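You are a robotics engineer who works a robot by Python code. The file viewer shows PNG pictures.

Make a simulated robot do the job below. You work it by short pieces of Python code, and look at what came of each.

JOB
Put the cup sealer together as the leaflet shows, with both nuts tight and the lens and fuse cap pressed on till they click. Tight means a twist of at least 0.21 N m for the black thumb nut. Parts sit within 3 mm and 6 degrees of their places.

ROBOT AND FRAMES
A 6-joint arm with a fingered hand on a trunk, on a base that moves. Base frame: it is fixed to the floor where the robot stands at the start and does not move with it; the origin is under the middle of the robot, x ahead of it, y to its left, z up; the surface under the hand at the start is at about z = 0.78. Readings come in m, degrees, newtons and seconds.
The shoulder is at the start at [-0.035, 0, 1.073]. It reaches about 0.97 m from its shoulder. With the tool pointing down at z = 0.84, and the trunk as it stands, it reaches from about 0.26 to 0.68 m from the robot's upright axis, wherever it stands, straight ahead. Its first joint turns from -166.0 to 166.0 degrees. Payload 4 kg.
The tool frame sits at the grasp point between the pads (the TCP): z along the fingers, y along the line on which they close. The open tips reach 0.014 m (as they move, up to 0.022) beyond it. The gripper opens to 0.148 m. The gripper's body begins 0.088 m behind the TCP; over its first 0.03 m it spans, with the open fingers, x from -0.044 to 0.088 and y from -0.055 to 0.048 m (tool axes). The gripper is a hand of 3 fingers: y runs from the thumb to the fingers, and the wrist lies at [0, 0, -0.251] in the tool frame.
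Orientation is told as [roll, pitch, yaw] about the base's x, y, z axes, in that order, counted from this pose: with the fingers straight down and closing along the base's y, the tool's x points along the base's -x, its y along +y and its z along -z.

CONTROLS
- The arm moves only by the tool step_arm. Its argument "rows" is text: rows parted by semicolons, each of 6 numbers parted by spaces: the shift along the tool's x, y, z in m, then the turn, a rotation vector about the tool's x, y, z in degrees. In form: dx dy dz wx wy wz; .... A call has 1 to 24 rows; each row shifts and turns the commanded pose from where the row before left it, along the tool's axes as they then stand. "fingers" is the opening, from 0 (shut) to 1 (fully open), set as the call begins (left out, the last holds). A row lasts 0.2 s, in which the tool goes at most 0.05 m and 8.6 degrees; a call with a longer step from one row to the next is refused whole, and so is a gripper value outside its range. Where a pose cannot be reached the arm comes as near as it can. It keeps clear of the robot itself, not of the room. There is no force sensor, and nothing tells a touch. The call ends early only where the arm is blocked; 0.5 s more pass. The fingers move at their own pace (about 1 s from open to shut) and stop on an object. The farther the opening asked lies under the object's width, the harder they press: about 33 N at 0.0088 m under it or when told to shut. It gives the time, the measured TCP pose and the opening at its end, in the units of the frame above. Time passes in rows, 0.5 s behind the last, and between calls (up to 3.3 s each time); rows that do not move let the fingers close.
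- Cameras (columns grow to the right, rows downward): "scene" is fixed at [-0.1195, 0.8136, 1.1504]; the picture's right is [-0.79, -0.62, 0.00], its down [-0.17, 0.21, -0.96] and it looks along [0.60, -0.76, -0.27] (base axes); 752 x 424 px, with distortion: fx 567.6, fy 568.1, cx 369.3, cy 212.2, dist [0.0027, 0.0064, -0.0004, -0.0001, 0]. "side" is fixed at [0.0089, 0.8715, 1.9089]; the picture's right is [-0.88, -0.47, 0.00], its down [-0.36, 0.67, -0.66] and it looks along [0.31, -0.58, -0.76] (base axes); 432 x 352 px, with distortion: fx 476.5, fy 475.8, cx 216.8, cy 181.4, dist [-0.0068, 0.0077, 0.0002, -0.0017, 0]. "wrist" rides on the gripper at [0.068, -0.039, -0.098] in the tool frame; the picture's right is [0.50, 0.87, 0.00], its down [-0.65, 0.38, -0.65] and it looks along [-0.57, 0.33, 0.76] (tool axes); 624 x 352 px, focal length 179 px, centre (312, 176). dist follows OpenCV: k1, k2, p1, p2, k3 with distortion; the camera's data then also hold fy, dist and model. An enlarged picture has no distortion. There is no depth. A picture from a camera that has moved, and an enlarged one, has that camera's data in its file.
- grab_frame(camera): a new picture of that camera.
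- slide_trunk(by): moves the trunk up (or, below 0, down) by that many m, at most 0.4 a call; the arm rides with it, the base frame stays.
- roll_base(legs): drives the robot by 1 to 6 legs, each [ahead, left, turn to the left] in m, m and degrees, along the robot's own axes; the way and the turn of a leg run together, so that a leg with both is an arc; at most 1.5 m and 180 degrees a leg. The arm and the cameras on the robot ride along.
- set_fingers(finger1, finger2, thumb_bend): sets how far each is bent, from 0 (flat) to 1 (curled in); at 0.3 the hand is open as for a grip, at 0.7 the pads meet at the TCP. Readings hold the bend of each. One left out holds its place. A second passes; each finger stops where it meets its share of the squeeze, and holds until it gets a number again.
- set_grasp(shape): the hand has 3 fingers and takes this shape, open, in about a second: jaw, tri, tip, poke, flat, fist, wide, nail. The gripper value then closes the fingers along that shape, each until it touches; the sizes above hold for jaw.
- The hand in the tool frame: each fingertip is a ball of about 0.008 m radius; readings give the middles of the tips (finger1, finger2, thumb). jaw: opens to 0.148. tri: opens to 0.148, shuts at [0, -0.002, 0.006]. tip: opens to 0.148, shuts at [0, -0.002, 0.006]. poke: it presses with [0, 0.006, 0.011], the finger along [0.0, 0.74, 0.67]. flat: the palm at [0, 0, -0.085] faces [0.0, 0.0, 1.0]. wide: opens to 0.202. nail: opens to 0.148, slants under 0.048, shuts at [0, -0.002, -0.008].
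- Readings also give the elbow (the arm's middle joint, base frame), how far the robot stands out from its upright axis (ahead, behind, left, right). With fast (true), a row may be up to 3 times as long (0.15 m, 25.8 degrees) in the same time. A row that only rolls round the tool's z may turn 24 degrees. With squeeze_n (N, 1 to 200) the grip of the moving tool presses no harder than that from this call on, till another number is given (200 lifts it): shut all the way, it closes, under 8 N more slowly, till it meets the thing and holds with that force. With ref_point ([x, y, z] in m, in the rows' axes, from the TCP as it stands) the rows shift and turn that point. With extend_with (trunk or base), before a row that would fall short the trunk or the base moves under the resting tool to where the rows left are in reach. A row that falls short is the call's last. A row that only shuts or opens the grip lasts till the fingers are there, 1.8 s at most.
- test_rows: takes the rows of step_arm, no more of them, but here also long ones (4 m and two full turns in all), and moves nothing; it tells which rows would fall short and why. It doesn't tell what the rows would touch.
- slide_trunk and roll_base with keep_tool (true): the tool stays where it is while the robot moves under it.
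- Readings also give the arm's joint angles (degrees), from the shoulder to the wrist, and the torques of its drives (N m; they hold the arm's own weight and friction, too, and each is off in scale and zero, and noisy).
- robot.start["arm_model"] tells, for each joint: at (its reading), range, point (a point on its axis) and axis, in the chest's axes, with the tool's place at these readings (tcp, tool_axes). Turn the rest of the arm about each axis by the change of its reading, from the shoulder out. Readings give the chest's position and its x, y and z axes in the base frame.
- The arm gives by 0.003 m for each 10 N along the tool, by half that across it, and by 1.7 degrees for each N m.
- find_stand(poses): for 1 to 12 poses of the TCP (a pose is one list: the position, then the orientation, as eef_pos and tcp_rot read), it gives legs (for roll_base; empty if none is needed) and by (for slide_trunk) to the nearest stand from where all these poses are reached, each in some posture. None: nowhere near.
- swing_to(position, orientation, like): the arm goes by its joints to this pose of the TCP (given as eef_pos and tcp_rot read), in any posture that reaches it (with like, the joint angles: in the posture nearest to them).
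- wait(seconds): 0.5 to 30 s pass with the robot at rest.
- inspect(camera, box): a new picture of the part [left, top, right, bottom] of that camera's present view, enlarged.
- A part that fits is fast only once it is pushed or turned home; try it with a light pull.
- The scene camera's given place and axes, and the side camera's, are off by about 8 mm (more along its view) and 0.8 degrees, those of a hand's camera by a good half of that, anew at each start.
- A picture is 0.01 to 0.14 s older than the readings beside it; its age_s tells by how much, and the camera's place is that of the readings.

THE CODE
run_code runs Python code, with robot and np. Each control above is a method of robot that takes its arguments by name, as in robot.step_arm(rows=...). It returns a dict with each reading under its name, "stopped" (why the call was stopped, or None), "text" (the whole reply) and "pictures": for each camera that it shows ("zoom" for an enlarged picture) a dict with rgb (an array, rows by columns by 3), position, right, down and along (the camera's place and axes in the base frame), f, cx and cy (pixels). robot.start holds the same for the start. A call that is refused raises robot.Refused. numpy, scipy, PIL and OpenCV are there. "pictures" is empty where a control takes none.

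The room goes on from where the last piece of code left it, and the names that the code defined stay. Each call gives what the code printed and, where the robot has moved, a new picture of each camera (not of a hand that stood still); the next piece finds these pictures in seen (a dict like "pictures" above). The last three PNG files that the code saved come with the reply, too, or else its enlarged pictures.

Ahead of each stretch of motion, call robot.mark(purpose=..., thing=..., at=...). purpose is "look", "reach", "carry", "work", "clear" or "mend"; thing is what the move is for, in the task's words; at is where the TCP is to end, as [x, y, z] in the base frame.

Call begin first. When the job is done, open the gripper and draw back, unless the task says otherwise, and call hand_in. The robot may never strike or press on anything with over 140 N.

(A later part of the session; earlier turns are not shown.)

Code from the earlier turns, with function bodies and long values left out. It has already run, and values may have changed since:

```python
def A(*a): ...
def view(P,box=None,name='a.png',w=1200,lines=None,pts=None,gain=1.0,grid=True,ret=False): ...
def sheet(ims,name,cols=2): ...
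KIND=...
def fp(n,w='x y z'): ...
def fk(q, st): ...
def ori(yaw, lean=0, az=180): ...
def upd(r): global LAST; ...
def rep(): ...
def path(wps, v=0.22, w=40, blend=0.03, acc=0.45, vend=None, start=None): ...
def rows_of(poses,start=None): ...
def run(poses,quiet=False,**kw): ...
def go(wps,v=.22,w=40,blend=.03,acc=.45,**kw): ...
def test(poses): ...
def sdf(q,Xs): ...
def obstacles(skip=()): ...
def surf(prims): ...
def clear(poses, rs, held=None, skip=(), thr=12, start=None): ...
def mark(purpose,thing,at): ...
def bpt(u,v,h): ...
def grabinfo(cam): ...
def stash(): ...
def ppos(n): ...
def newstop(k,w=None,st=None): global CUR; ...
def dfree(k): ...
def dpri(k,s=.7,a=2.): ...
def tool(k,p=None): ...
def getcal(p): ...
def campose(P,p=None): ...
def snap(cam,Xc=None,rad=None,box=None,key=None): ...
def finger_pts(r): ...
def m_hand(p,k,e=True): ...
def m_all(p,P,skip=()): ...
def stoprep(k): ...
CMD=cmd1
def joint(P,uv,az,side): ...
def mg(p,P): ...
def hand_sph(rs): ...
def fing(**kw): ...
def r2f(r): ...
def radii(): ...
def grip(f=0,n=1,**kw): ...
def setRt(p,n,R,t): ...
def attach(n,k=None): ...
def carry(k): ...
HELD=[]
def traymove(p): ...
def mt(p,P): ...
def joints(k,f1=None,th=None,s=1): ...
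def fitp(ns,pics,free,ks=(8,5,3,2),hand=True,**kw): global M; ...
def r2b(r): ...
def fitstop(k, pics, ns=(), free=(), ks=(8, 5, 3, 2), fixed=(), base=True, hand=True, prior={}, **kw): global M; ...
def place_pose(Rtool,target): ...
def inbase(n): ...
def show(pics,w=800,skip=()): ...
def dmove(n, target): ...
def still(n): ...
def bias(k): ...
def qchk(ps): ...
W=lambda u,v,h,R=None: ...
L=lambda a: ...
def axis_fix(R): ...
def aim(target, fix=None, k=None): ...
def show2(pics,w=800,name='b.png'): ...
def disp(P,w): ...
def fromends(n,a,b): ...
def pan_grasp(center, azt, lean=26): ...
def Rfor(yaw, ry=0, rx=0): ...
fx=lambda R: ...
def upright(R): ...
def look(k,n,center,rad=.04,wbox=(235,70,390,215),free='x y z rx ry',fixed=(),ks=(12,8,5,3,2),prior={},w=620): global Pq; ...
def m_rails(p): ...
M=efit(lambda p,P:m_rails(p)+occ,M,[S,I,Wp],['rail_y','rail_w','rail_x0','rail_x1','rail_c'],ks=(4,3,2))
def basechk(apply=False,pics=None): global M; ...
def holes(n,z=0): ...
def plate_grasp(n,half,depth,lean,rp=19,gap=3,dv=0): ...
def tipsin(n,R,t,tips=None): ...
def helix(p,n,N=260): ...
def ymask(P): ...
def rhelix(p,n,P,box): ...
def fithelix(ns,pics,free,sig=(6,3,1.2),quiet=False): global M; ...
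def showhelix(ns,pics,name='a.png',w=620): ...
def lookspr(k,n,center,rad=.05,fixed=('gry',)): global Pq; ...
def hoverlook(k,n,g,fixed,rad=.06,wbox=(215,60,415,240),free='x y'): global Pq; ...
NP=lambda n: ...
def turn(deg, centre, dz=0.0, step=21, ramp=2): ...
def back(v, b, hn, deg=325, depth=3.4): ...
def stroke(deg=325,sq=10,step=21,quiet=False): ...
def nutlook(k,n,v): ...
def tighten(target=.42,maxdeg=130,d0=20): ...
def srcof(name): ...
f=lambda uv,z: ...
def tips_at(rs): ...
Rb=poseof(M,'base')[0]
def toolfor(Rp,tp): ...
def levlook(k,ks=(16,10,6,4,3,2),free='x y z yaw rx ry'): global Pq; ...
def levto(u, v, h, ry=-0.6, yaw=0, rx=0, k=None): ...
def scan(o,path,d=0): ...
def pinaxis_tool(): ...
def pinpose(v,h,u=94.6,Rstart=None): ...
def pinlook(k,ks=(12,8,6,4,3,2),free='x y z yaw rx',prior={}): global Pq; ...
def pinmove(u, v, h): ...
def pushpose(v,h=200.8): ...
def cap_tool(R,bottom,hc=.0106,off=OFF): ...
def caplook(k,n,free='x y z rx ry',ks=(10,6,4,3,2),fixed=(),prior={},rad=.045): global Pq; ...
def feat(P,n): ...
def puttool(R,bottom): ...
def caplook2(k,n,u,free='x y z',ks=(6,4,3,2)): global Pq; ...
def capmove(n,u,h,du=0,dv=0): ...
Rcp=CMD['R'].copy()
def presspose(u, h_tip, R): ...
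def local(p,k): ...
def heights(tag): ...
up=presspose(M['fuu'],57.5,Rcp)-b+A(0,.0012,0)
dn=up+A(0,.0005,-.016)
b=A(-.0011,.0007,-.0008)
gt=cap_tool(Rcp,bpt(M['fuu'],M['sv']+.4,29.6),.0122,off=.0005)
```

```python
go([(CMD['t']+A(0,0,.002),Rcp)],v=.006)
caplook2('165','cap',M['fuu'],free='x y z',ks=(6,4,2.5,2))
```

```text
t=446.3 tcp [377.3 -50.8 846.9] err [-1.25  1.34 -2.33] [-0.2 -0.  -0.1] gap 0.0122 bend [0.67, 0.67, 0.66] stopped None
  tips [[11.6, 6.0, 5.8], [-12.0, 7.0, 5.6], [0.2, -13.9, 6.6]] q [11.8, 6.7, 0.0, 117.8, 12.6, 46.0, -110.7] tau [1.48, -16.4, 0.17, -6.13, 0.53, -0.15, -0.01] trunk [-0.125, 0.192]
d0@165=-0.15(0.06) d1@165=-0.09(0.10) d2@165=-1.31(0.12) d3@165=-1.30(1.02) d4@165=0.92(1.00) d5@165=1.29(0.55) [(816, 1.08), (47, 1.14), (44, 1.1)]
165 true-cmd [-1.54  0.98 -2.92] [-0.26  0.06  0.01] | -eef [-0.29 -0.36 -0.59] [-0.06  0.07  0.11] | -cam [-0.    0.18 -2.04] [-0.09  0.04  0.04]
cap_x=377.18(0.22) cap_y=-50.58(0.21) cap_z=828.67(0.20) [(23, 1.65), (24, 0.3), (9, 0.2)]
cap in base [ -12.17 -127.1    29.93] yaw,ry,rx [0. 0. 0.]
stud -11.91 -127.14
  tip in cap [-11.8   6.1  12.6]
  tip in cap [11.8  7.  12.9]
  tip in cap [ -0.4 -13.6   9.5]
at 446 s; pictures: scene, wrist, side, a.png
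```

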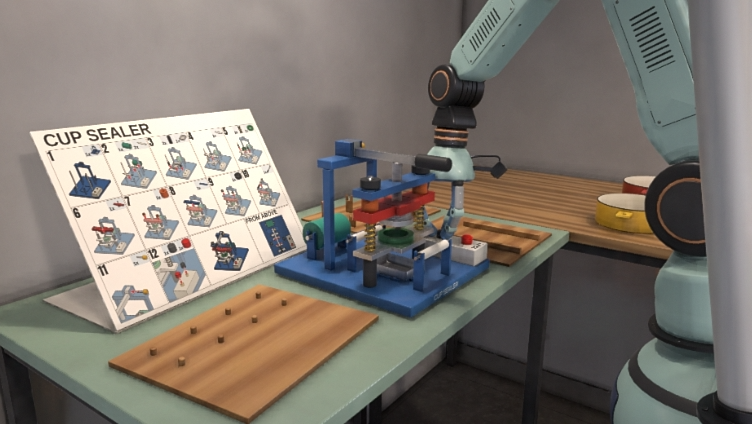

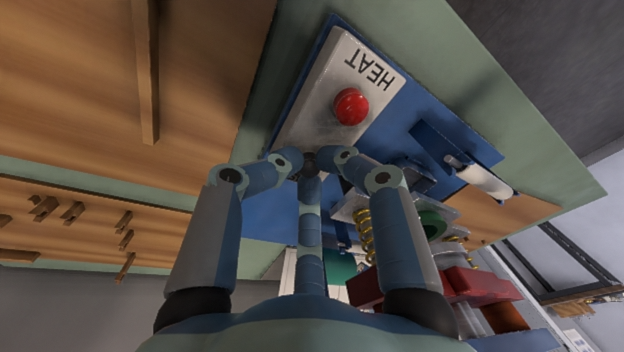

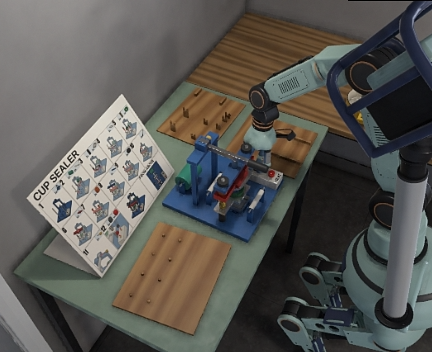

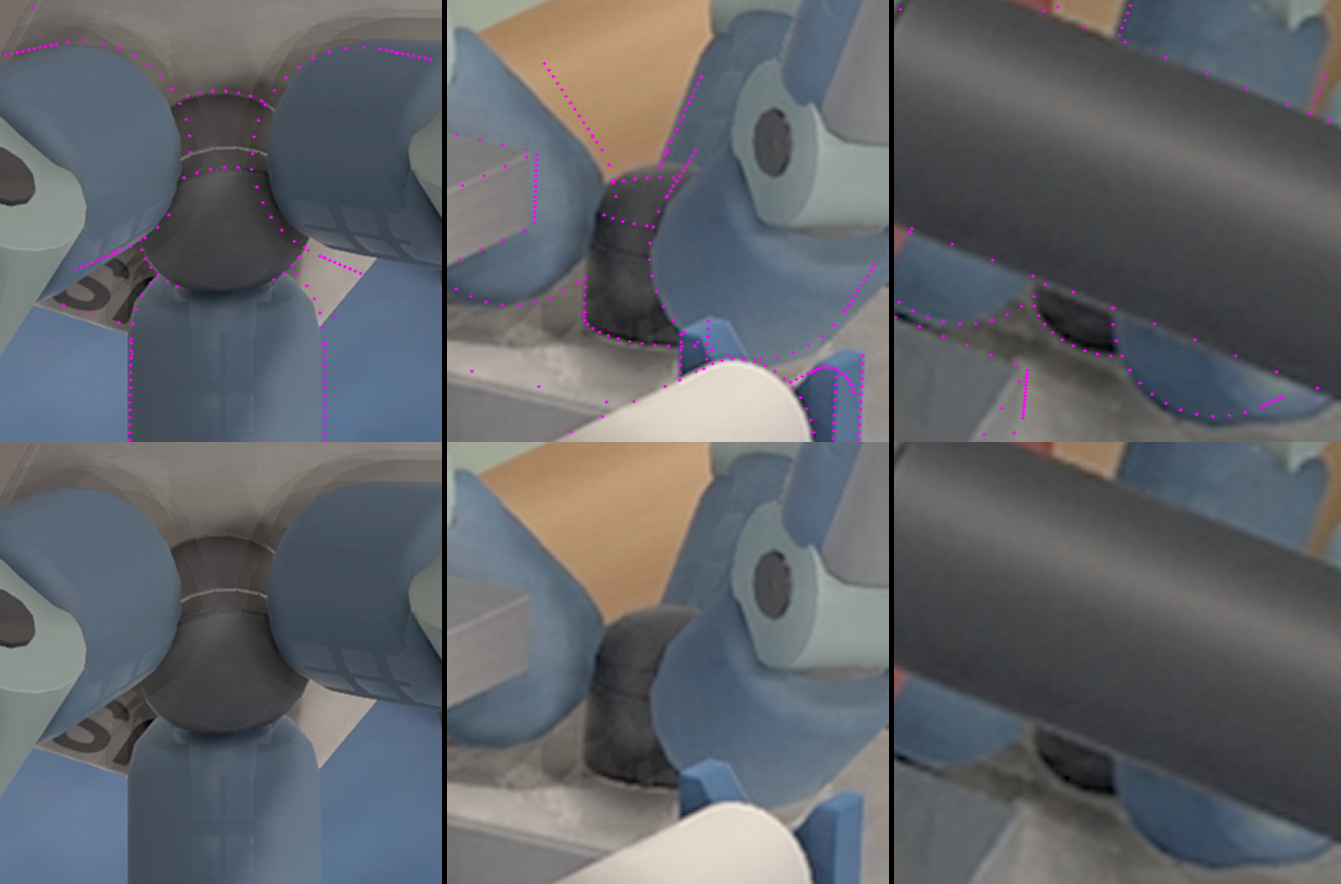

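```python
t0=CMD['t'].copy();fin=A(.36,-.17,1.06)
p1=path([(t0+A(0,-.001,.018),Rcp,.05),(t0+A(-.002,-.03,.05),Rcp,.15),(A(.368,-.125,.95),Rcp)],v=.2,blend=[.006,.02])
p2=path([(fin,ori(25))],v=.2,w=35,start=p1[-1])
clear(p1,21,thr=10);clear(p2,82,thr=30,start=p1[-1]);qchk(p1+p2)
mark('clear','fuse cap',fin)
grip(r2f(21),squeeze_n=8)
run(p1,quiet=True);run(p2,fingers=1.0)
newstop('166')
Pq=[snap('wrist',box=[130,0,560,260]),snap('scene',bpt(20,-10,100),.2),snap('side',bpt(20,-10,100),.21)]
fitstop('166',Pq,fixed=['blu','red','nutA','nutB','gry'],ks=(8,5,3,2))
sheet([view(P,[0,0,P['rgb'].shape[1],P['rgb'].shape[0]],w=1000,ret=True,gain=1.35,grid=False) for P in Pq[1:]],'a.png',2)
view(Pq[0],[0,0,Pq[0]['rgb'].shape[1],Pq[0]['rgb'].shape[0]],name='b.png',w=1500,gain=1.35,grid=False)
```

```text
rows 7 near: ['blu/palm-95 3.4 @0.5', 'cap/pad30 4.3 @0.5', 'base87/pad270 4.7 @0.5', 'nutB/palm-95 8.0 @1.0']
rows 6 near: []
q min [  12.   -4.   -0.   94.    6.   48. -144.    0.] max [  28.    6.    0.  117.   13.   79. -111.    0.] max step [3. 1. 0. 3. 2. 4. 6. 0.]
t=447.3 tcp [378.1 -49.3 848.7] err [-0.45  2.84 -0.53] [-0.2 -0.1 -0.1] gap 0.025 bend [0.63, 0.63, 0.63] stopped None
  tips [[18.4, 10.3, 6.5], [-18.1, 9.9, 6.2], [-0.4, -21.3, 5.5]] q [11.9, 6.6, 0.0, 117.6, 12.7, 46.2, -110.8] tau [2.27, -14.35, 0.38, -4.1, 0.22, 0.06, -0.05] trunk [-0.125, 0.192]
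t=450.8 tcp [ 360.8 -166.9 1059.8] err [ 0.8  3.1 -0.2] [-0.27  0.1  -0.4 ] gap 0.1479 bend [0.29, 0.3, 0.3] stopped None
  tips [[71.5, 40.8, 5.9], [-71.0, 40.7, 5.8], [-0.1, -82.9, 6.1]] q [27.6, -3.9, 0.0, 94.6, 5.4, 78.7, -142.7] tau [2.87, -12.17, 0.06, -6.2, 0.09, 0.06, 0.02] trunk [-0.125, 0.192]
d0@166=-0.38(0.12) d1@166=-0.49(0.21) d2@166=0.24(0.16) d3@166=-0.76(0.70) d4@166=-1.00(0.62) d5@166=0.81(0.59) [(2092, 0.63), (96, 0.48), (9, 0.13)]
166 true-cmd [-0.27  2.23  0.09] [-0.34  0.01 -0.33] | -eef [-1.07 -0.87  0.29] [-0.08 -0.08  0.07] | -cam [ 0.3  -0.12  0.2 ] [-0.01 -0.03  0.03]
at 451 s; pictures: scene, wrist, side, a.png, b.png
```

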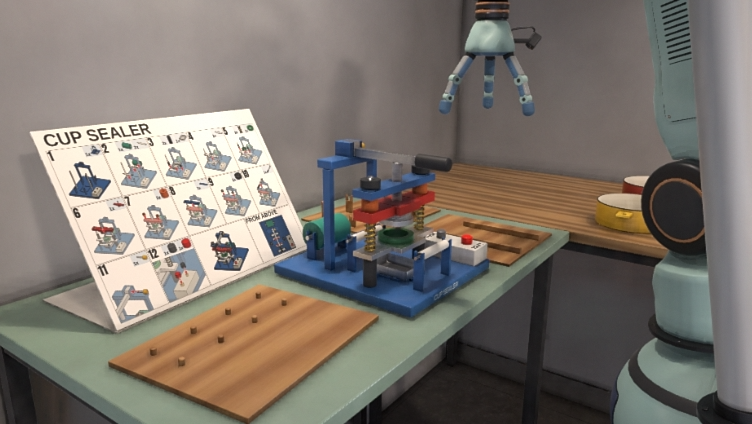

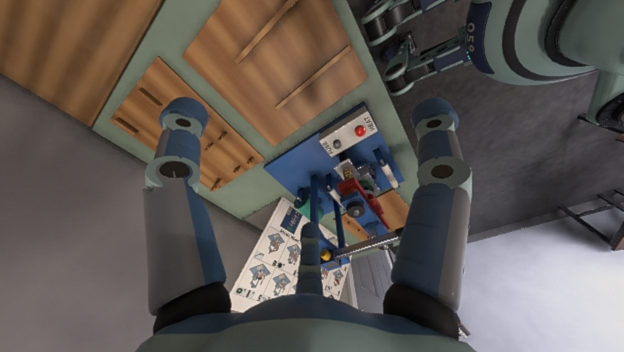

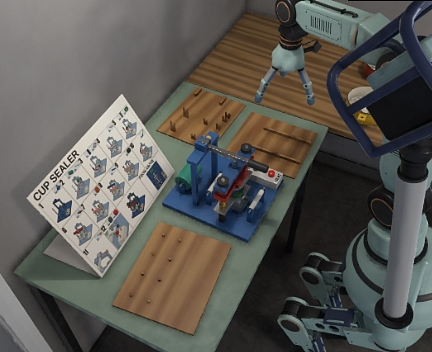

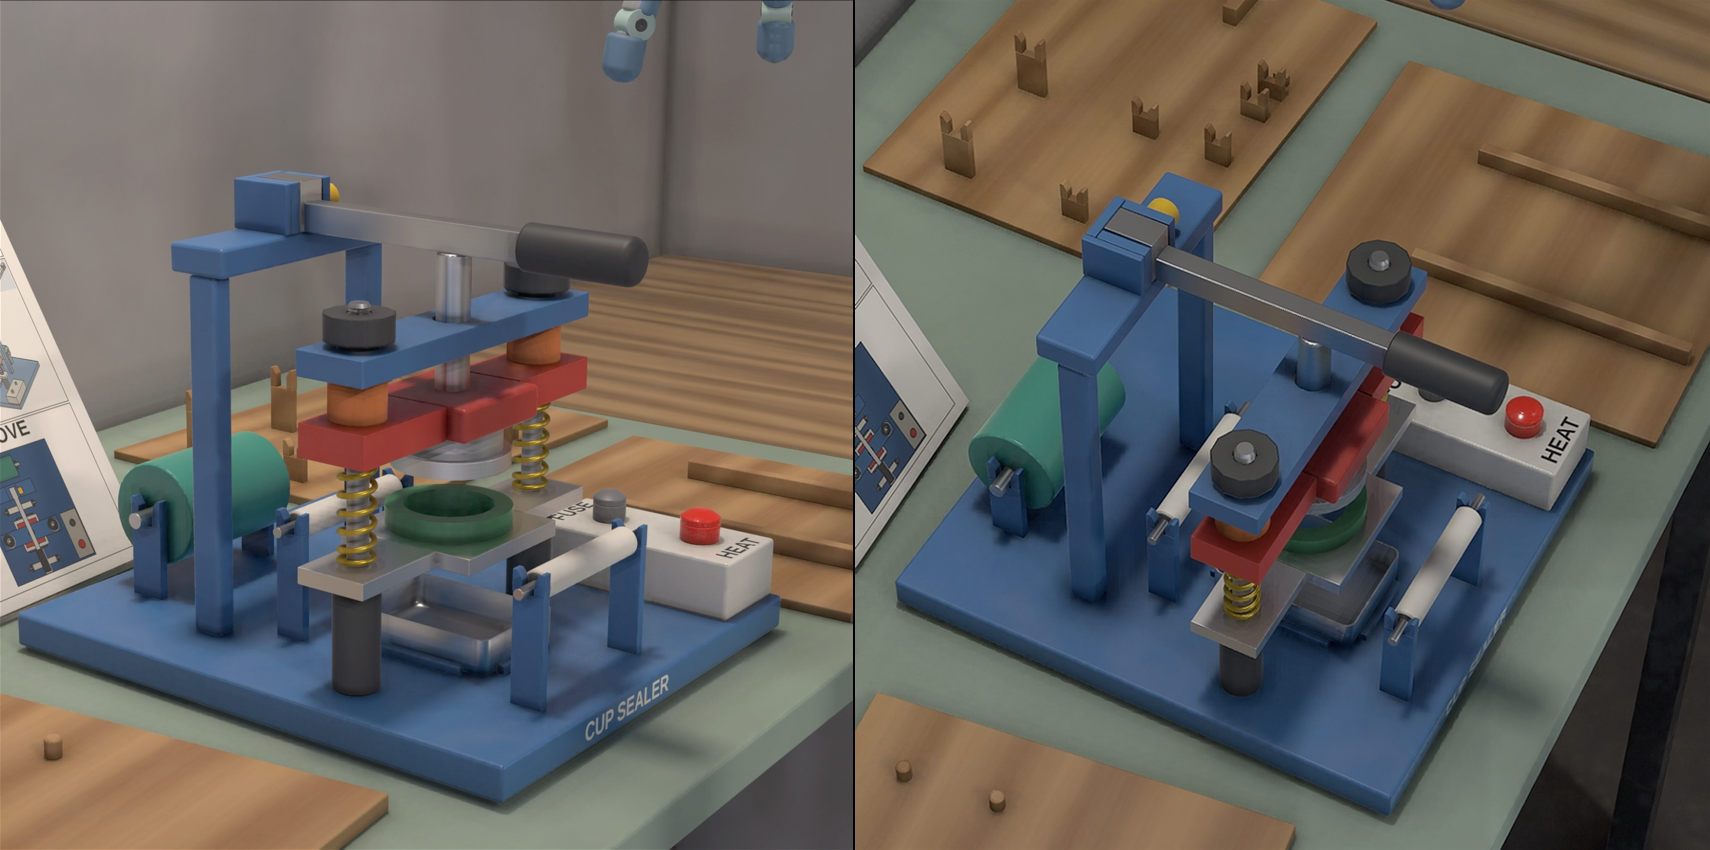

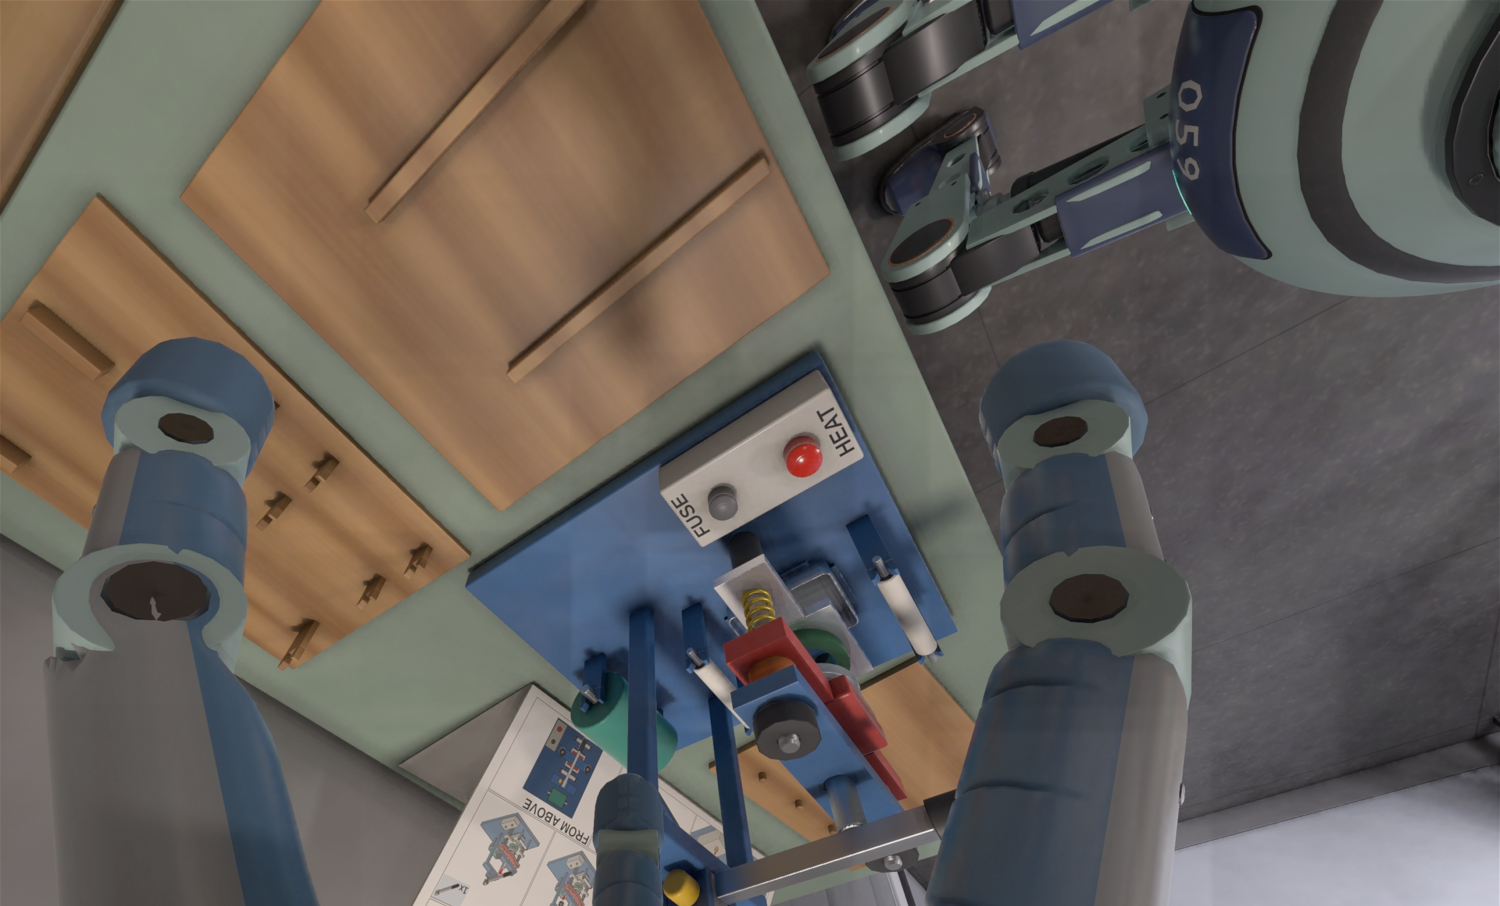

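```python
import inspect as _i
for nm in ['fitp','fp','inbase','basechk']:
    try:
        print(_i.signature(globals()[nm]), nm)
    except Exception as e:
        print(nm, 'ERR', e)
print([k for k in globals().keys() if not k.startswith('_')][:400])
a=robot.grab_frame(camera='scene')
b=robot.grab_frame(camera='side')
from PIL import Image
Image.fromarray(a['pictures']['scene']['rgb']).save('fin_scene.png')
Image.fromarray(b['pictures']['side']['rgb']).resize((864,704),Image.LANCZOS).save('fin_side.png')
```

```text
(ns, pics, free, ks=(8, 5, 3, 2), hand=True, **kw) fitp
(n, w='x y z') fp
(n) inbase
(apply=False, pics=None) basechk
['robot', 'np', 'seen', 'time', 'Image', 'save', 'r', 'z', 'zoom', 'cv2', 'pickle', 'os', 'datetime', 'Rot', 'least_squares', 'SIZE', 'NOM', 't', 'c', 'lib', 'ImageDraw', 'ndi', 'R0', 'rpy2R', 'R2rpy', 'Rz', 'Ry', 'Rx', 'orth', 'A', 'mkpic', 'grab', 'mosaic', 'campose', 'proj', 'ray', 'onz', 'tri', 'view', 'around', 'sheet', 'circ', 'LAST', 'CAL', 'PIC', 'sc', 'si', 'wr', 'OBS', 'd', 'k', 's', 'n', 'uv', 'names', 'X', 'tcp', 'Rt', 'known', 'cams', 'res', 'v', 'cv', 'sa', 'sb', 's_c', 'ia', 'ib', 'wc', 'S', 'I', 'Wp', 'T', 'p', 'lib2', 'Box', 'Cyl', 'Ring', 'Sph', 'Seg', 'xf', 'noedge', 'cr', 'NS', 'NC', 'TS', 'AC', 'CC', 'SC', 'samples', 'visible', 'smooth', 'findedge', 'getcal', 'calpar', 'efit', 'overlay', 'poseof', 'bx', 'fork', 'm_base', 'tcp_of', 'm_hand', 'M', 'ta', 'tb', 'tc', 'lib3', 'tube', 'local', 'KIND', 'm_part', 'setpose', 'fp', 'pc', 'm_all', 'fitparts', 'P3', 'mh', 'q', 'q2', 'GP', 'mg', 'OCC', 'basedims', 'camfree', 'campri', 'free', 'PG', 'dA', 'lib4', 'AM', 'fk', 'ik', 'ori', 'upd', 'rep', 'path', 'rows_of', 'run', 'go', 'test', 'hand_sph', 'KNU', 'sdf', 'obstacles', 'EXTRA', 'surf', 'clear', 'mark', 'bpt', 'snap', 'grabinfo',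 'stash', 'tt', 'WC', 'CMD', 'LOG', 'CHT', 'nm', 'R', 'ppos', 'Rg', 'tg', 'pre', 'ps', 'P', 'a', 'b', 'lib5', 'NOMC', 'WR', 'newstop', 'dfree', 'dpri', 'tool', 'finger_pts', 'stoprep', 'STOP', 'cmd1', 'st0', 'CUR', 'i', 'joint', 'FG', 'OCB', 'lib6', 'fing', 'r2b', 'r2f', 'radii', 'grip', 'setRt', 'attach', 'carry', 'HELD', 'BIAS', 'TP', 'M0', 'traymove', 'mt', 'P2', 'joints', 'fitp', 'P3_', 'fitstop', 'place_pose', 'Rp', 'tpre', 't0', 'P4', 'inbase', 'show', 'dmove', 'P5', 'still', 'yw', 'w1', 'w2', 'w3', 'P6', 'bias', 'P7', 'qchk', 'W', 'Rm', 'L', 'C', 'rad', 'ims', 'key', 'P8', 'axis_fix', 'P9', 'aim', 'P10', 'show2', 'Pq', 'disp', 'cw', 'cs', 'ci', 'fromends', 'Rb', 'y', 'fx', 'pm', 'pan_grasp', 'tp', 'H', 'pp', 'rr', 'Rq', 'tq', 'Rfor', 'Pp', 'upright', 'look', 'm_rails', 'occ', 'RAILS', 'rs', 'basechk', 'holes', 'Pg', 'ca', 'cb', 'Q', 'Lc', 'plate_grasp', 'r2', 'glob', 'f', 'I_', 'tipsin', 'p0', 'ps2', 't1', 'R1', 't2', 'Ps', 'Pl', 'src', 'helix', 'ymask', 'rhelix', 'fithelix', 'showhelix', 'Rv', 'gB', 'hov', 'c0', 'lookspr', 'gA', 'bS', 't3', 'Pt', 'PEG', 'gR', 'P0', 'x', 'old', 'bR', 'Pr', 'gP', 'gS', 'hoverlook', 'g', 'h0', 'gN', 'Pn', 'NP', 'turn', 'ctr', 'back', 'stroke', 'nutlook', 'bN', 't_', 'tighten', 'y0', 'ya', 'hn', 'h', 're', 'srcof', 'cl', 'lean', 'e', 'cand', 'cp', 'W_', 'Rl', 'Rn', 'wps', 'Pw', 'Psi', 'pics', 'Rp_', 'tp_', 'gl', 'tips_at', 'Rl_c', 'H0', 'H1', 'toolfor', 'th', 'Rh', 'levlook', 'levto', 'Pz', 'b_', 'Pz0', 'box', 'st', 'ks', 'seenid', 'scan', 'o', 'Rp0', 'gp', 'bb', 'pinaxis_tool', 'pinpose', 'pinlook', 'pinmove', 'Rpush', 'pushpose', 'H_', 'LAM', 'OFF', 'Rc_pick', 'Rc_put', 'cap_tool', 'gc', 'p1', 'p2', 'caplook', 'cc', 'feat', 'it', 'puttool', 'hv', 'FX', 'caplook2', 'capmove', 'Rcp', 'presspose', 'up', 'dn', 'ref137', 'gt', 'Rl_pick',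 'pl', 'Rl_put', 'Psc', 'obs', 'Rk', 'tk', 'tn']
at 451 s; pictures: fin_scene.png, fin_side.png
```

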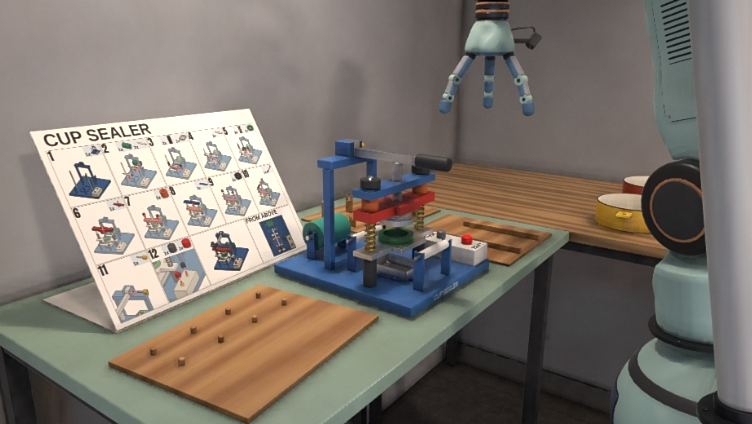

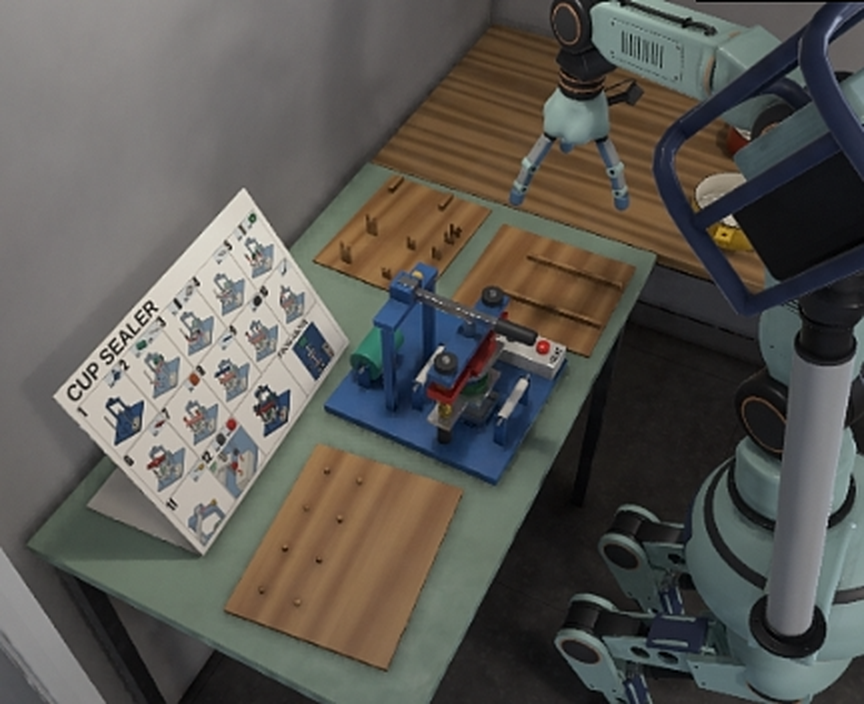

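```python
import copy
print(list(M.keys()))
for n in M:
    try:
        print('before',n,end=' '); r_=inbase(n)
        if r_ is not None: print(r_)
    except Exception as e:
        print(n,'ERR',e)
z1=robot.inspect(camera='scene',box=[280,125,500,315])
z2=robot.inspect(camera='scene',box=[190,205,310,295])
z3=robot.inspect(camera='side',box=[155,120,295,250])
for zz,fn in ((z1,'f1.png'),(z2,'f2.png'),(z3,'f3.png')):
    Image.fromarray(zz['pictures']['zoom']['rgb']).save(fn)
```

```text
@129_x'
before d0@130 d0@130 ERR 'd0@130_x'
before d1@130 d1@130 ERR 'd1@130_x'
before d2@130 d2@130 ERR 'd2@130_x'
before d3@130 d3@130 ERR 'd3@130_x'
before d4@130 d4@130 ERR 'd4@130_x'
before d5@130 d5@130 ERR 'd5@130_x'
before d0@131 d0@131 ERR 'd0@131_x'
before d1@131 d1@131 ERR 'd1@131_x'
before d2@131 d2@131 ERR 'd2@131_x'
before d3@131 d3@131 ERR 'd3@131_x'
before d4@131 d4@131 ERR 'd4@131_x'
before d5@131 d5@131 ERR 'd5@131_x'
before d0@132 d0@132 ERR 'd0@132_x'
before d1@132 d1@132 ERR 'd1@132_x'
before d2@132 d2@132 ERR 'd2@132_x'
before d3@132 d3@132 ERR 'd3@132_x'
before d4@132 d4@132 ERR 'd4@132_x'
before d5@132 d5@132 ERR 'd5@132_x'
before d0@133 d0@133 ERR 'd0@133_x'
before d1@133 d1@133 ERR 'd1@133_x'
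before d2@133 d2@133 ERR 'd2@133_x'
before d3@133 d3@133 ERR 'd3@133_x'
before d4@133 d4@133 ERR 'd4@133_x'
before d5@133 d5@133 ERR 'd5@133_x'
before d0@134 d0@134 ERR 'd0@134_x'
before d1@134 d1@134 ERR 'd1@134_x'
before d2@134 d2@134 ERR 'd2@134_x'
before d3@134 d3@134 ERR 'd3@134_x'
before d4@134 d4@134 ERR 'd4@134_x'
before d5@134 d5@134 ERR 'd5@134_x'
before d0@135 d0@135 ERR 'd0@135_x'
before d1@135 d1@135 ERR 'd1@135_x'
before d2@135 d2@135 ERR 'd2@135_x'
before d3@135 d3@135 ERR 'd3@135_x'
before d4@135 d4@135 ERR 'd4@135_x'
before d5@135 d5@135 ERR 'd5@135_x'
before d0@136 d0@136 ERR 'd0@136_x'
before d1@136 d1@136 ERR 'd1@136_x'
before d2@136 d2@136 ERR 'd2@136_x'
before d3@136 d3@136 ERR 'd3@136_x'
before d4@136 d4@136 ERR 'd4@136_x'
before d5@136 d5@136 ERR 'd5@136_x'
before d0@137 d0@137 ERR 'd0@137_x'
before d1@137 d1@137 ERR 'd1@137_x'
before d2@137 d2@137 ERR 'd2@137_x'
before d3@137 d3@137 ERR 'd3@137_x'
before d4@137 d4@137 ERR 'd4@137_x'
before d5@137 d5@137 ERR 'd5@137_x'
before d0@138 d0@138 ERR 'd0@138_x'
before d1@138 d1@138 ERR 'd1@138_x'
before d2@138 d2@138 ERR 'd2@138_x'
before d3@138 d3@138 ERR 'd3@138_x'
before d4@138 d4@138 ERR 'd4@138_x'
before d5@138 d5@138 ERR 'd5@138_x'
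before d0@139 d0@139 ERR 'd0@139_x'
before d1@139 d1@139 ERR 'd1@139_x'
before d2@139 d2@139 ERR 'd2@139_x'
before d3@139 d3@139 ERR 'd3@139_x'
before d4@139 d4@139 ERR 'd4@139_x'
before d5@139 d5@139 ERR 'd5@139_x'
before d0@140 d0@140 ERR 'd0@140_x'
before d1@140 d1@140 ERR 'd1@140_x'
before d2@140 d2@140 ERR 'd2@140_x'
before d3@140 d3@140 ERR 'd3@140_x'
before d4@140 d4@140 ERR 'd4@140_x'
before d5@140 d5@140 ERR 'd5@140_x'
before d0@141 d0@141 ERR 'd0@141_x'
before d1@141 d1@141 ERR 'd1@141_x'
before d2@141 d2@141 ERR 'd2@141_x'
before d3@141 d3@141 ERR 'd3@141_x'
before d4@141 d4@141 ERR 'd4@141_x'
before d5@141 d5@141 ERR 'd5@141_x'
before d0@142 d0@142 ERR 'd0@142_x'
before d1@142 d1@142 ERR 'd1@142_x'
before d2@142 d2@142 ERR 'd2@142_x'
before d3@142 d3@142 ERR 'd3@142_x'
before d4@142 d4@142 ERR 'd4@142_x'
before d5@142 d5@142 ERR 'd5@142_x'
before d0@143 d0@143 ERR 'd0@143_x'
before d1@143 d1@143 ERR 'd1@143_x'
before d2@143 d2@143 ERR 'd2@143_x'
before d3@143 d3@143 ERR 'd3@143_x'
before d4@143 d4@143 ERR 'd4@143_x'
before d5@143 d5@143 ERR 'd5@143_x'
before d0@144 d0@144 ERR 'd0@144_x'
before d1@144 d1@144 ERR 'd1@144_x'
before d2@144 d2@144 ERR 'd2@144_x'
before d3@144 d3@144 ERR 'd3@144_x'
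before d4@144 d4@144 ERR 'd4@144_x'
before d5@144 d5@144 ERR 'd5@144_x'
before d0@145 d0@145 ERR 'd0@145_x'
before d1@145 d1@145 ERR 'd1@145_x'
before d2@145 d2@145 ERR 'd2@145_x'
before d3@145 d3@145 ERR 'd3@145_x'
before d4@145 d4@145 ERR 'd4@145_x'
before d5@145 d5@145 ERR 'd5@145_x'
before d0@146 d0@146 ERR 'd0@146_x'
before d1@146 d1@146 ERR 'd1@146_x'
before d2@146 d2@146 ERR 'd2@146_x'
before d3@146 d3@146 ERR 'd3@146_x'
before d4@146 d4@146 ERR 'd4@146_x'
before d5@146 d5@146 ERR 'd5@146_x'
before d0@147 d0@147 ERR 'd0@147_x'
before d1@147 d1@147 ERR 'd1@147_x'
before d2@147 d2@147 ERR 'd2@147_x'
before d3@147 d3@147 ERR 'd3@147_x'
before d4@147 d4@147 ERR 'd4@147_x'
before d5@147 d5@147 ERR 'd5@147_x'
before d0@148 d0@148 ERR 'd0@148_x'
before d1@148 d1@148 ERR 'd1@148_x'
before d2@148 d2@148 ERR 'd2@148_x'
before d3@148 d3@148 ERR 'd3@148_x'
before d4@148 d4@148 ERR 'd4@148_x'
before d5@148 d5@148 ERR 'd5@148_x'
before d0@149 d0@149 ERR 'd0@149_x'
before d1@149 d1@149 ERR 'd1@149_x'
before d2@149 d2@149 ERR 'd2@149_x'
before d3@149 d3@149 ERR 'd3@149_x'
before d4@149 d4@149 ERR 'd4@149_x'
before d5@149 d5@149 ERR 'd5@149_x'
before d0@150 d0@150 ERR 'd0@150_x'
before d1@150 d1@150 ERR 'd1@150_x'
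before d2@150 d2@150 ERR 'd2@150_x'
before d3@150 d3@150 ERR 'd3@150_x'
before d4@150 d4@150 ERR 'd4@150_x'
before d5@150 d5@150 ERR 'd5@150_x'
before d0@151 d0@151 ERR 'd0@151_x'
before d1@151 d1@151 ERR 'd1@151_x'
before d2@151 d2@151 ERR 'd2@151_x'
before d3@151 d3@151 ERR 'd3@151_x'
before d4@151 d4@151 ERR 'd4@151_x'
before d5@151 d5@151 ERR 'd5@151_x'
before d0@152 d0@152 ERR 'd0@152_x'
before d1@152 d1@152 ERR 'd1@152_x'
before d2@152 d2@152 ERR 'd2@152_x'
before d3@152 d3@152 ERR 'd3@152_x'
before d4@152 d4@152 ERR 'd4@152_x'
before d5@152 d5@152 ERR 'd5@152_x'
before d0@153 d0@153 ERR 'd0@153_x'
before d1@153 d1@153 ERR 'd1@153_x'
before d2@153 d2@153 ERR 'd2@153_x'
before d3@153 d3@153 ERR 'd3@153_x'
before d4@153 d4@153 ERR 'd4@153_x'
before d5@153 d5@153 ERR 'd5@153_x'
before d0@154 d0@154 ERR 'd0@154_x'
before d1@154 d1@154 ERR 'd1@154_x'
before d2@154 d2@154 ERR 'd2@154_x'
before d3@154 d3@154 ERR 'd3@154_x'
before d4@154 d4@154 ERR 'd4@154_x'
before d5@154 d5@154 ERR 'd5@154_x'
before d0@155 d0@155 ERR 'd0@155_x'
before d1@155 d1@155 ERR 'd1@155_x'
before d2@155 d2@155 ERR 'd2@155_x'
before d3@155 d3@155 ERR 'd3@155_x'
before d4@155 d4@155 ERR 'd4@155_x'
before d5@155 d5@155 ERR 'd5@155_x'
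before d0@156 d0@156 ERR 'd0@156_x'
before d1@156 d1@156 ERR 'd1@156_x'
before d2@156 d2@156 ERR 'd2@156_x'
before d3@156 d3@156 ERR 'd3@156_x'
before d4@156 d4@156 ERR 'd4@156_x'
before d5@156 d5@156 ERR 'd5@156_x'
before d0@157 d0@157 ERR 'd0@157_x'
before d1@157 d1@157 ERR 'd1@157_x'
before d2@157 d2@157 ERR 'd2@157_x'
before d3@157 d3@157 ERR 'd3@157_x'
before d4@157 d4@157 ERR 'd4@157_x'
before d5@157 d5@157 ERR 'd5@157_x'
before d0@158 d0@158 ERR 'd0@158_x'
before d1@158 d1@158 ERR 'd1@158_x'
before d2@158 d2@158 ERR 'd2@158_x'
before d3@158 d3@158 ERR 'd3@158_x'
before d4@158 d4@158 ERR 'd4@158_x'
before d5@158 d5@158 ERR 'd5@158_x'
before d0@159 d0@159 ERR 'd0@159_x'
before d1@159 d1@159 ERR 'd1@159_x'
before d2@159 d2@159 ERR 'd2@159_x'
before d3@159 d3@159 ERR 'd3@159_x'
before d4@159 d4@159 ERR 'd4@159_x'
before d5@159 d5@159 ERR 'd5@159_x'
before d0@160 d0@160 ERR 'd0@160_x'
before d1@160 d1@160 ERR 'd1@160_x'
before d2@160 d2@160 ERR 'd2@160_x'
before d3@160 d3@160 ERR 'd3@160_x'
before d4@160 d4@160 ERR 'd4@160_x'
before d5@160 d5@160 ERR 'd5@160_x'
before d0@161 d0@161 ERR 'd0@161_x'
before d1@161 d1@161 ERR 'd1@161_x'
before d2@161 d2@161 ERR 'd2@161_x'
before d3@161 d3@161 ERR 'd3@161_x'
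before d4@161 d4@161 ERR 'd4@161_x'
before d5@161 d5@161 ERR 'd5@161_x'
before d0@162 d0@162 ERR 'd0@162_x'
before d1@162 d1@162 ERR 'd1@162_x'
before d2@162 d2@162 ERR 'd2@162_x'
before d3@162 d3@162 ERR 'd3@162_x'
before d4@162 d4@162 ERR 'd4@162_x'
before d5@162 d5@162 ERR 'd5@162_x'
before d0@163 d0@163 ERR 'd0@163_x'
before d1@163 d1@163 ERR 'd1@163_x'
before d2@163 d2@163 ERR 'd2@163_x'
before d3@163 d3@163 ERR 'd3@163_x'
before d4@163 d4@163 ERR 'd4@163_x'
before d5@163 d5@163 ERR 'd5@163_x'
before d0@164 d0@164 ERR 'd0@164_x'
before d1@164 d1@164 ERR 'd1@164_x'
before d2@164 d2@164 ERR 'd2@164_x'
before d3@164 d3@164 ERR 'd3@164_x'
before d4@164 d4@164 ERR 'd4@164_x'
before d5@164 d5@164 ERR 'd5@164_x'
before d0@165 d0@165 ERR 'd0@165_x'
before d1@165 d1@165 ERR 'd1@165_x'
before d2@165 d2@165 ERR 'd2@165_x'
before d3@165 d3@165 ERR 'd3@165_x'
before d4@165 d4@165 ERR 'd4@165_x'
before d5@165 d5@165 ERR 'd5@165_x'
before d0@166 d0@166 ERR 'd0@166_x'
before d1@166 d1@166 ERR 'd1@166_x'
before d2@166 d2@166 ERR 'd2@166_x'
before d3@166 d3@166 ERR 'd3@166_x'
before d4@166 d4@166 ERR 'd4@166_x'
before d5@166 d5@166 ERR 'd5@166_x'
at 451 s; pictures: f1.png, f2.png, f3.png
```

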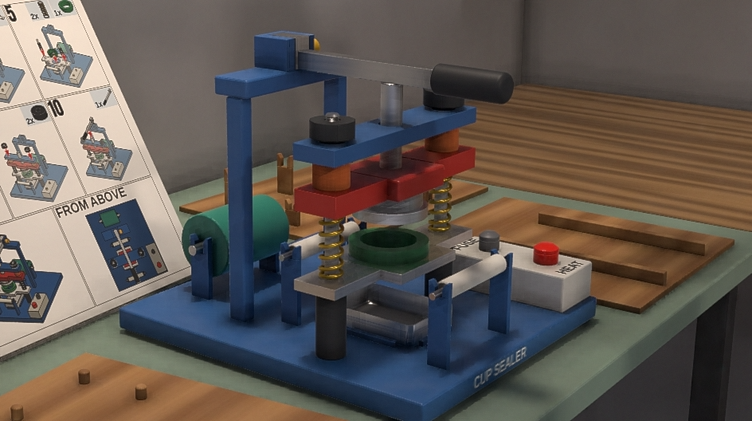

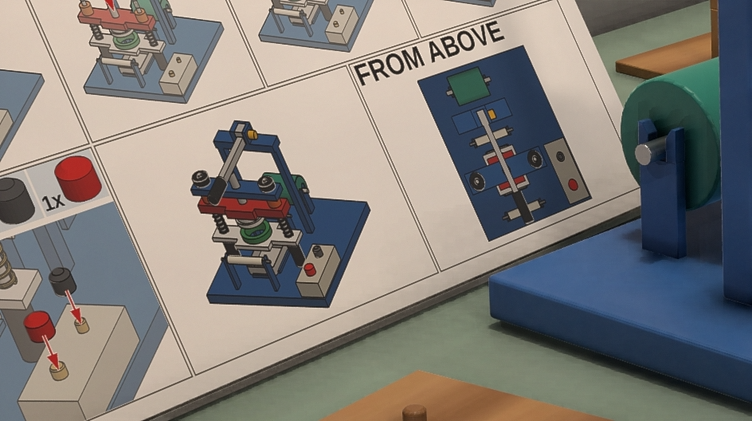

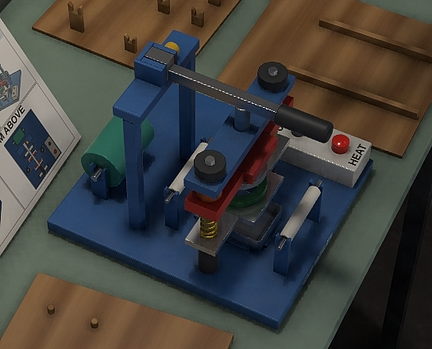

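```python
parts=[k[:-2] for k in M if k.endswith('_x') and '@' not in k and k[:-2]+'_z' in M]
print(parts); print(KIND)
Msave=copy.deepcopy(M)
import io,contextlib
for n in KIND:
    try:
        buf=io.StringIO()
        with contextlib.redirect_stdout(buf):
            inbase(n)
        b4=buf.getvalue().strip()
        with contextlib.redirect_stdout(io.StringIO()):
            fitp([n],Pq,fp(n,'x y z'),ks=(5,3,2))
        buf=io.StringIO()
        with contextlib.redirect_stdout(buf):
            inbase(n)
        print('was',b4); print('now',buf.getvalue().strip())
    except Exception as e:
        print(n,'ERR',repr(e)[:100])
try:
    basechk(pics=Pq)
except Exception as e:
    print('basechk',repr(e)[:100])
```

```text
['base', 'spA', 'spB', 'nutA', 'nutB', 'slA', 'slB', 'ring', 'sprA', 'sprB', 'lens', 'cap', 'pan', 'gry', 'blu', 'red', 'roll', 'r1', 'r2', 'pin', 'lev']
{'spA': 'sp', 'spB': 'sp', 'nutA': 'nut', 'nutB': 'nut', 'slA': 'sl', 'slB': 'sl', 'ring': 'ring', 'sprA': 'spr', 'sprB': 'spr', 'lens': 'lens', 'cap': 'cap', 'pan': 'pan', 'gry': 'gry', 'blu': 'blu', 'red': 'red', 'roll': 'roll', 'r1': 'r', 'r2': 'r', 'pin': 'pin', 'lev': 'lev'}
was spA in base [-0. 70.  0.] yaw,ry,rx [-0.21  0.    0.  ]
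now spA in base [-0.65 71.46 -0.23] yaw,ry,rx [-0.21  0.    0.  ]
was spB in base [  0. -70.   0.] yaw,ry,rx [-0.21  0.    0.  ]
now spB in base [ -0.07 -69.57  -0.4 ] yaw,ry,rx [-0.21  0.    0.  ]
was nutA in base [ -0.06  69.95 158.32] yaw,ry,rx [57.99 -0.43 -0.04]
now nutA in base [  0.2   69.73 158.34] yaw,ry,rx [57.99 -0.43 -0.04]
was nutB in base [  0.05 -70.24 158.04] yaw,ry,rx [72.68 -0.3   0.04]
now nutB in base [  0.05 -70.03 158.5 ] yaw,ry,rx [72.68 -0.3   0.04]
was slA in base [  0.46  70.2  123.82] yaw,ry,rx [-0.21  0.    0.  ]
now slA in base [  0.56  70.16 124.03] yaw,ry,rx [-0.21  0.    0.  ]
was slB in base [  0.19 -69.89 123.69] yaw,ry,rx [-0.21  0.    0.  ]
now slB in base [  0.61 -69.69 123.82] yaw,ry,rx [-0.21  0.    0.  ]
was ring in base [ 1.2  -0.91 49.84] yaw,ry,rx [-0.21  0.03 -0.02]
now ring in base [ 1.29 -1.1  49.76] yaw,ry,rx [-0.21  0.03 -0.02]
was sprA in base [-0.  70.  57.4] yaw,ry,rx [-59.21   0.     0.  ]
now sprA in base [ 0.41 69.95 57.4 ] yaw,ry,rx [-59.21   0.     0.  ]
was sprB in base [ -0.   -69.39  57.6 ] yaw,ry,rx [-51.21   0.07   0.15]
now sprB in base [  0.27 -68.92  57.6 ] yaw,ry,rx [-51.21   0.07   0.15]
was lens in base [ -63.67 -126.6    30.05] yaw,ry,rx [ 7.9  -0.58 -0.02]
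now lens in base [ -63.84 -126.97   29.9 ] yaw,ry,rx [ 7.9  -0.58 -0.02]
was cap in base [ -12.17 -127.1    29.93] yaw,ry,rx [0. 0. 0.]
now cap in base [ -11.96 -126.95   29.94] yaw,ry,rx [0. 0. 0.]
was pan in base [-0.88 -0.86 -0.08] yaw,ry,rx [90.12 -0.14 -0.39]
now pan in base [ 0.08 -0.6  -0.1 ] yaw,ry,rx [90.12 -0.14 -0.39]
was gry in base [ 0.21 -0.76 57.36] yaw,ry,rx [-0.15 -0.05 -0.07]
now gry in base [ 0.3  -0.48 57.52] yaw,ry,rx [-0.15 -0.05 -0.07]
was blu in base [ -0.41  -0.05 155.58] yaw,ry,rx [ 0.03  0.1  -0.01]
now blu in base [  0.38   0.23 155.29] yaw,ry,rx [ 0.03  0.1  -0.01]
was red in base [ -0.38  -0.1  123.53] yaw,ry,rx [ 0.05 -0.2  -0.02]
now red in base [ -0.26   0.13 123.45] yaw,ry,rx [ 0.05 -0.2  -0.02]
was roll in base [152.05   0.43  41.99] yaw,ry,rx [ 0.05 26.89  0.14]
now roll in base [151.86   0.42  41.51] yaw,ry,rx [ 0.05 26.89  0.14]
was r1 in base [-72.06   0.28  54.77] yaw,ry,rx [-0.33 -1.22  0.07]
now r1 in base [-72.23   0.55  54.64] yaw,ry,rx [-0.33 -1.22  0.07]
was r2 in base [59.96  1.   54.74] yaw,ry,rx [  0.01 -21.02  -0.08]
now r2 in base [60.29  0.81 54.84] yaw,ry,rx [  0.01 -21.02  -0.08]
was pin in base [ 94.67 -15.13 197.7 ] yaw,ry,rx [0. 0. 0.]
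now pin in base [ 94.89 -15.04 197.71] yaw,ry,rx [0. 0. 0.]
was lev in base [ 94.76  -0.37 198.88] yaw,ry,rx [-0.22 -0.31 -0.59]
now lev in base [ 95.16  -0.2  198.85] yaw,ry,rx [-0.22 -0.31 -0.59]
base_x=388.89(0.04) base_y=76.57(0.06) base_z=798.76(0.04) base_yaw=0.21(0.02) [(1228, 0.59), (1454, 0.46), (1659, 0.41)]
shift [np.float64(-0.0), np.float64(0.0), np.float64(0.03), np.float64(0.0)]
at 451 s; pictures: none, as the robot has not moved
```

Request:
hand_in()

```text
Handed in.
```

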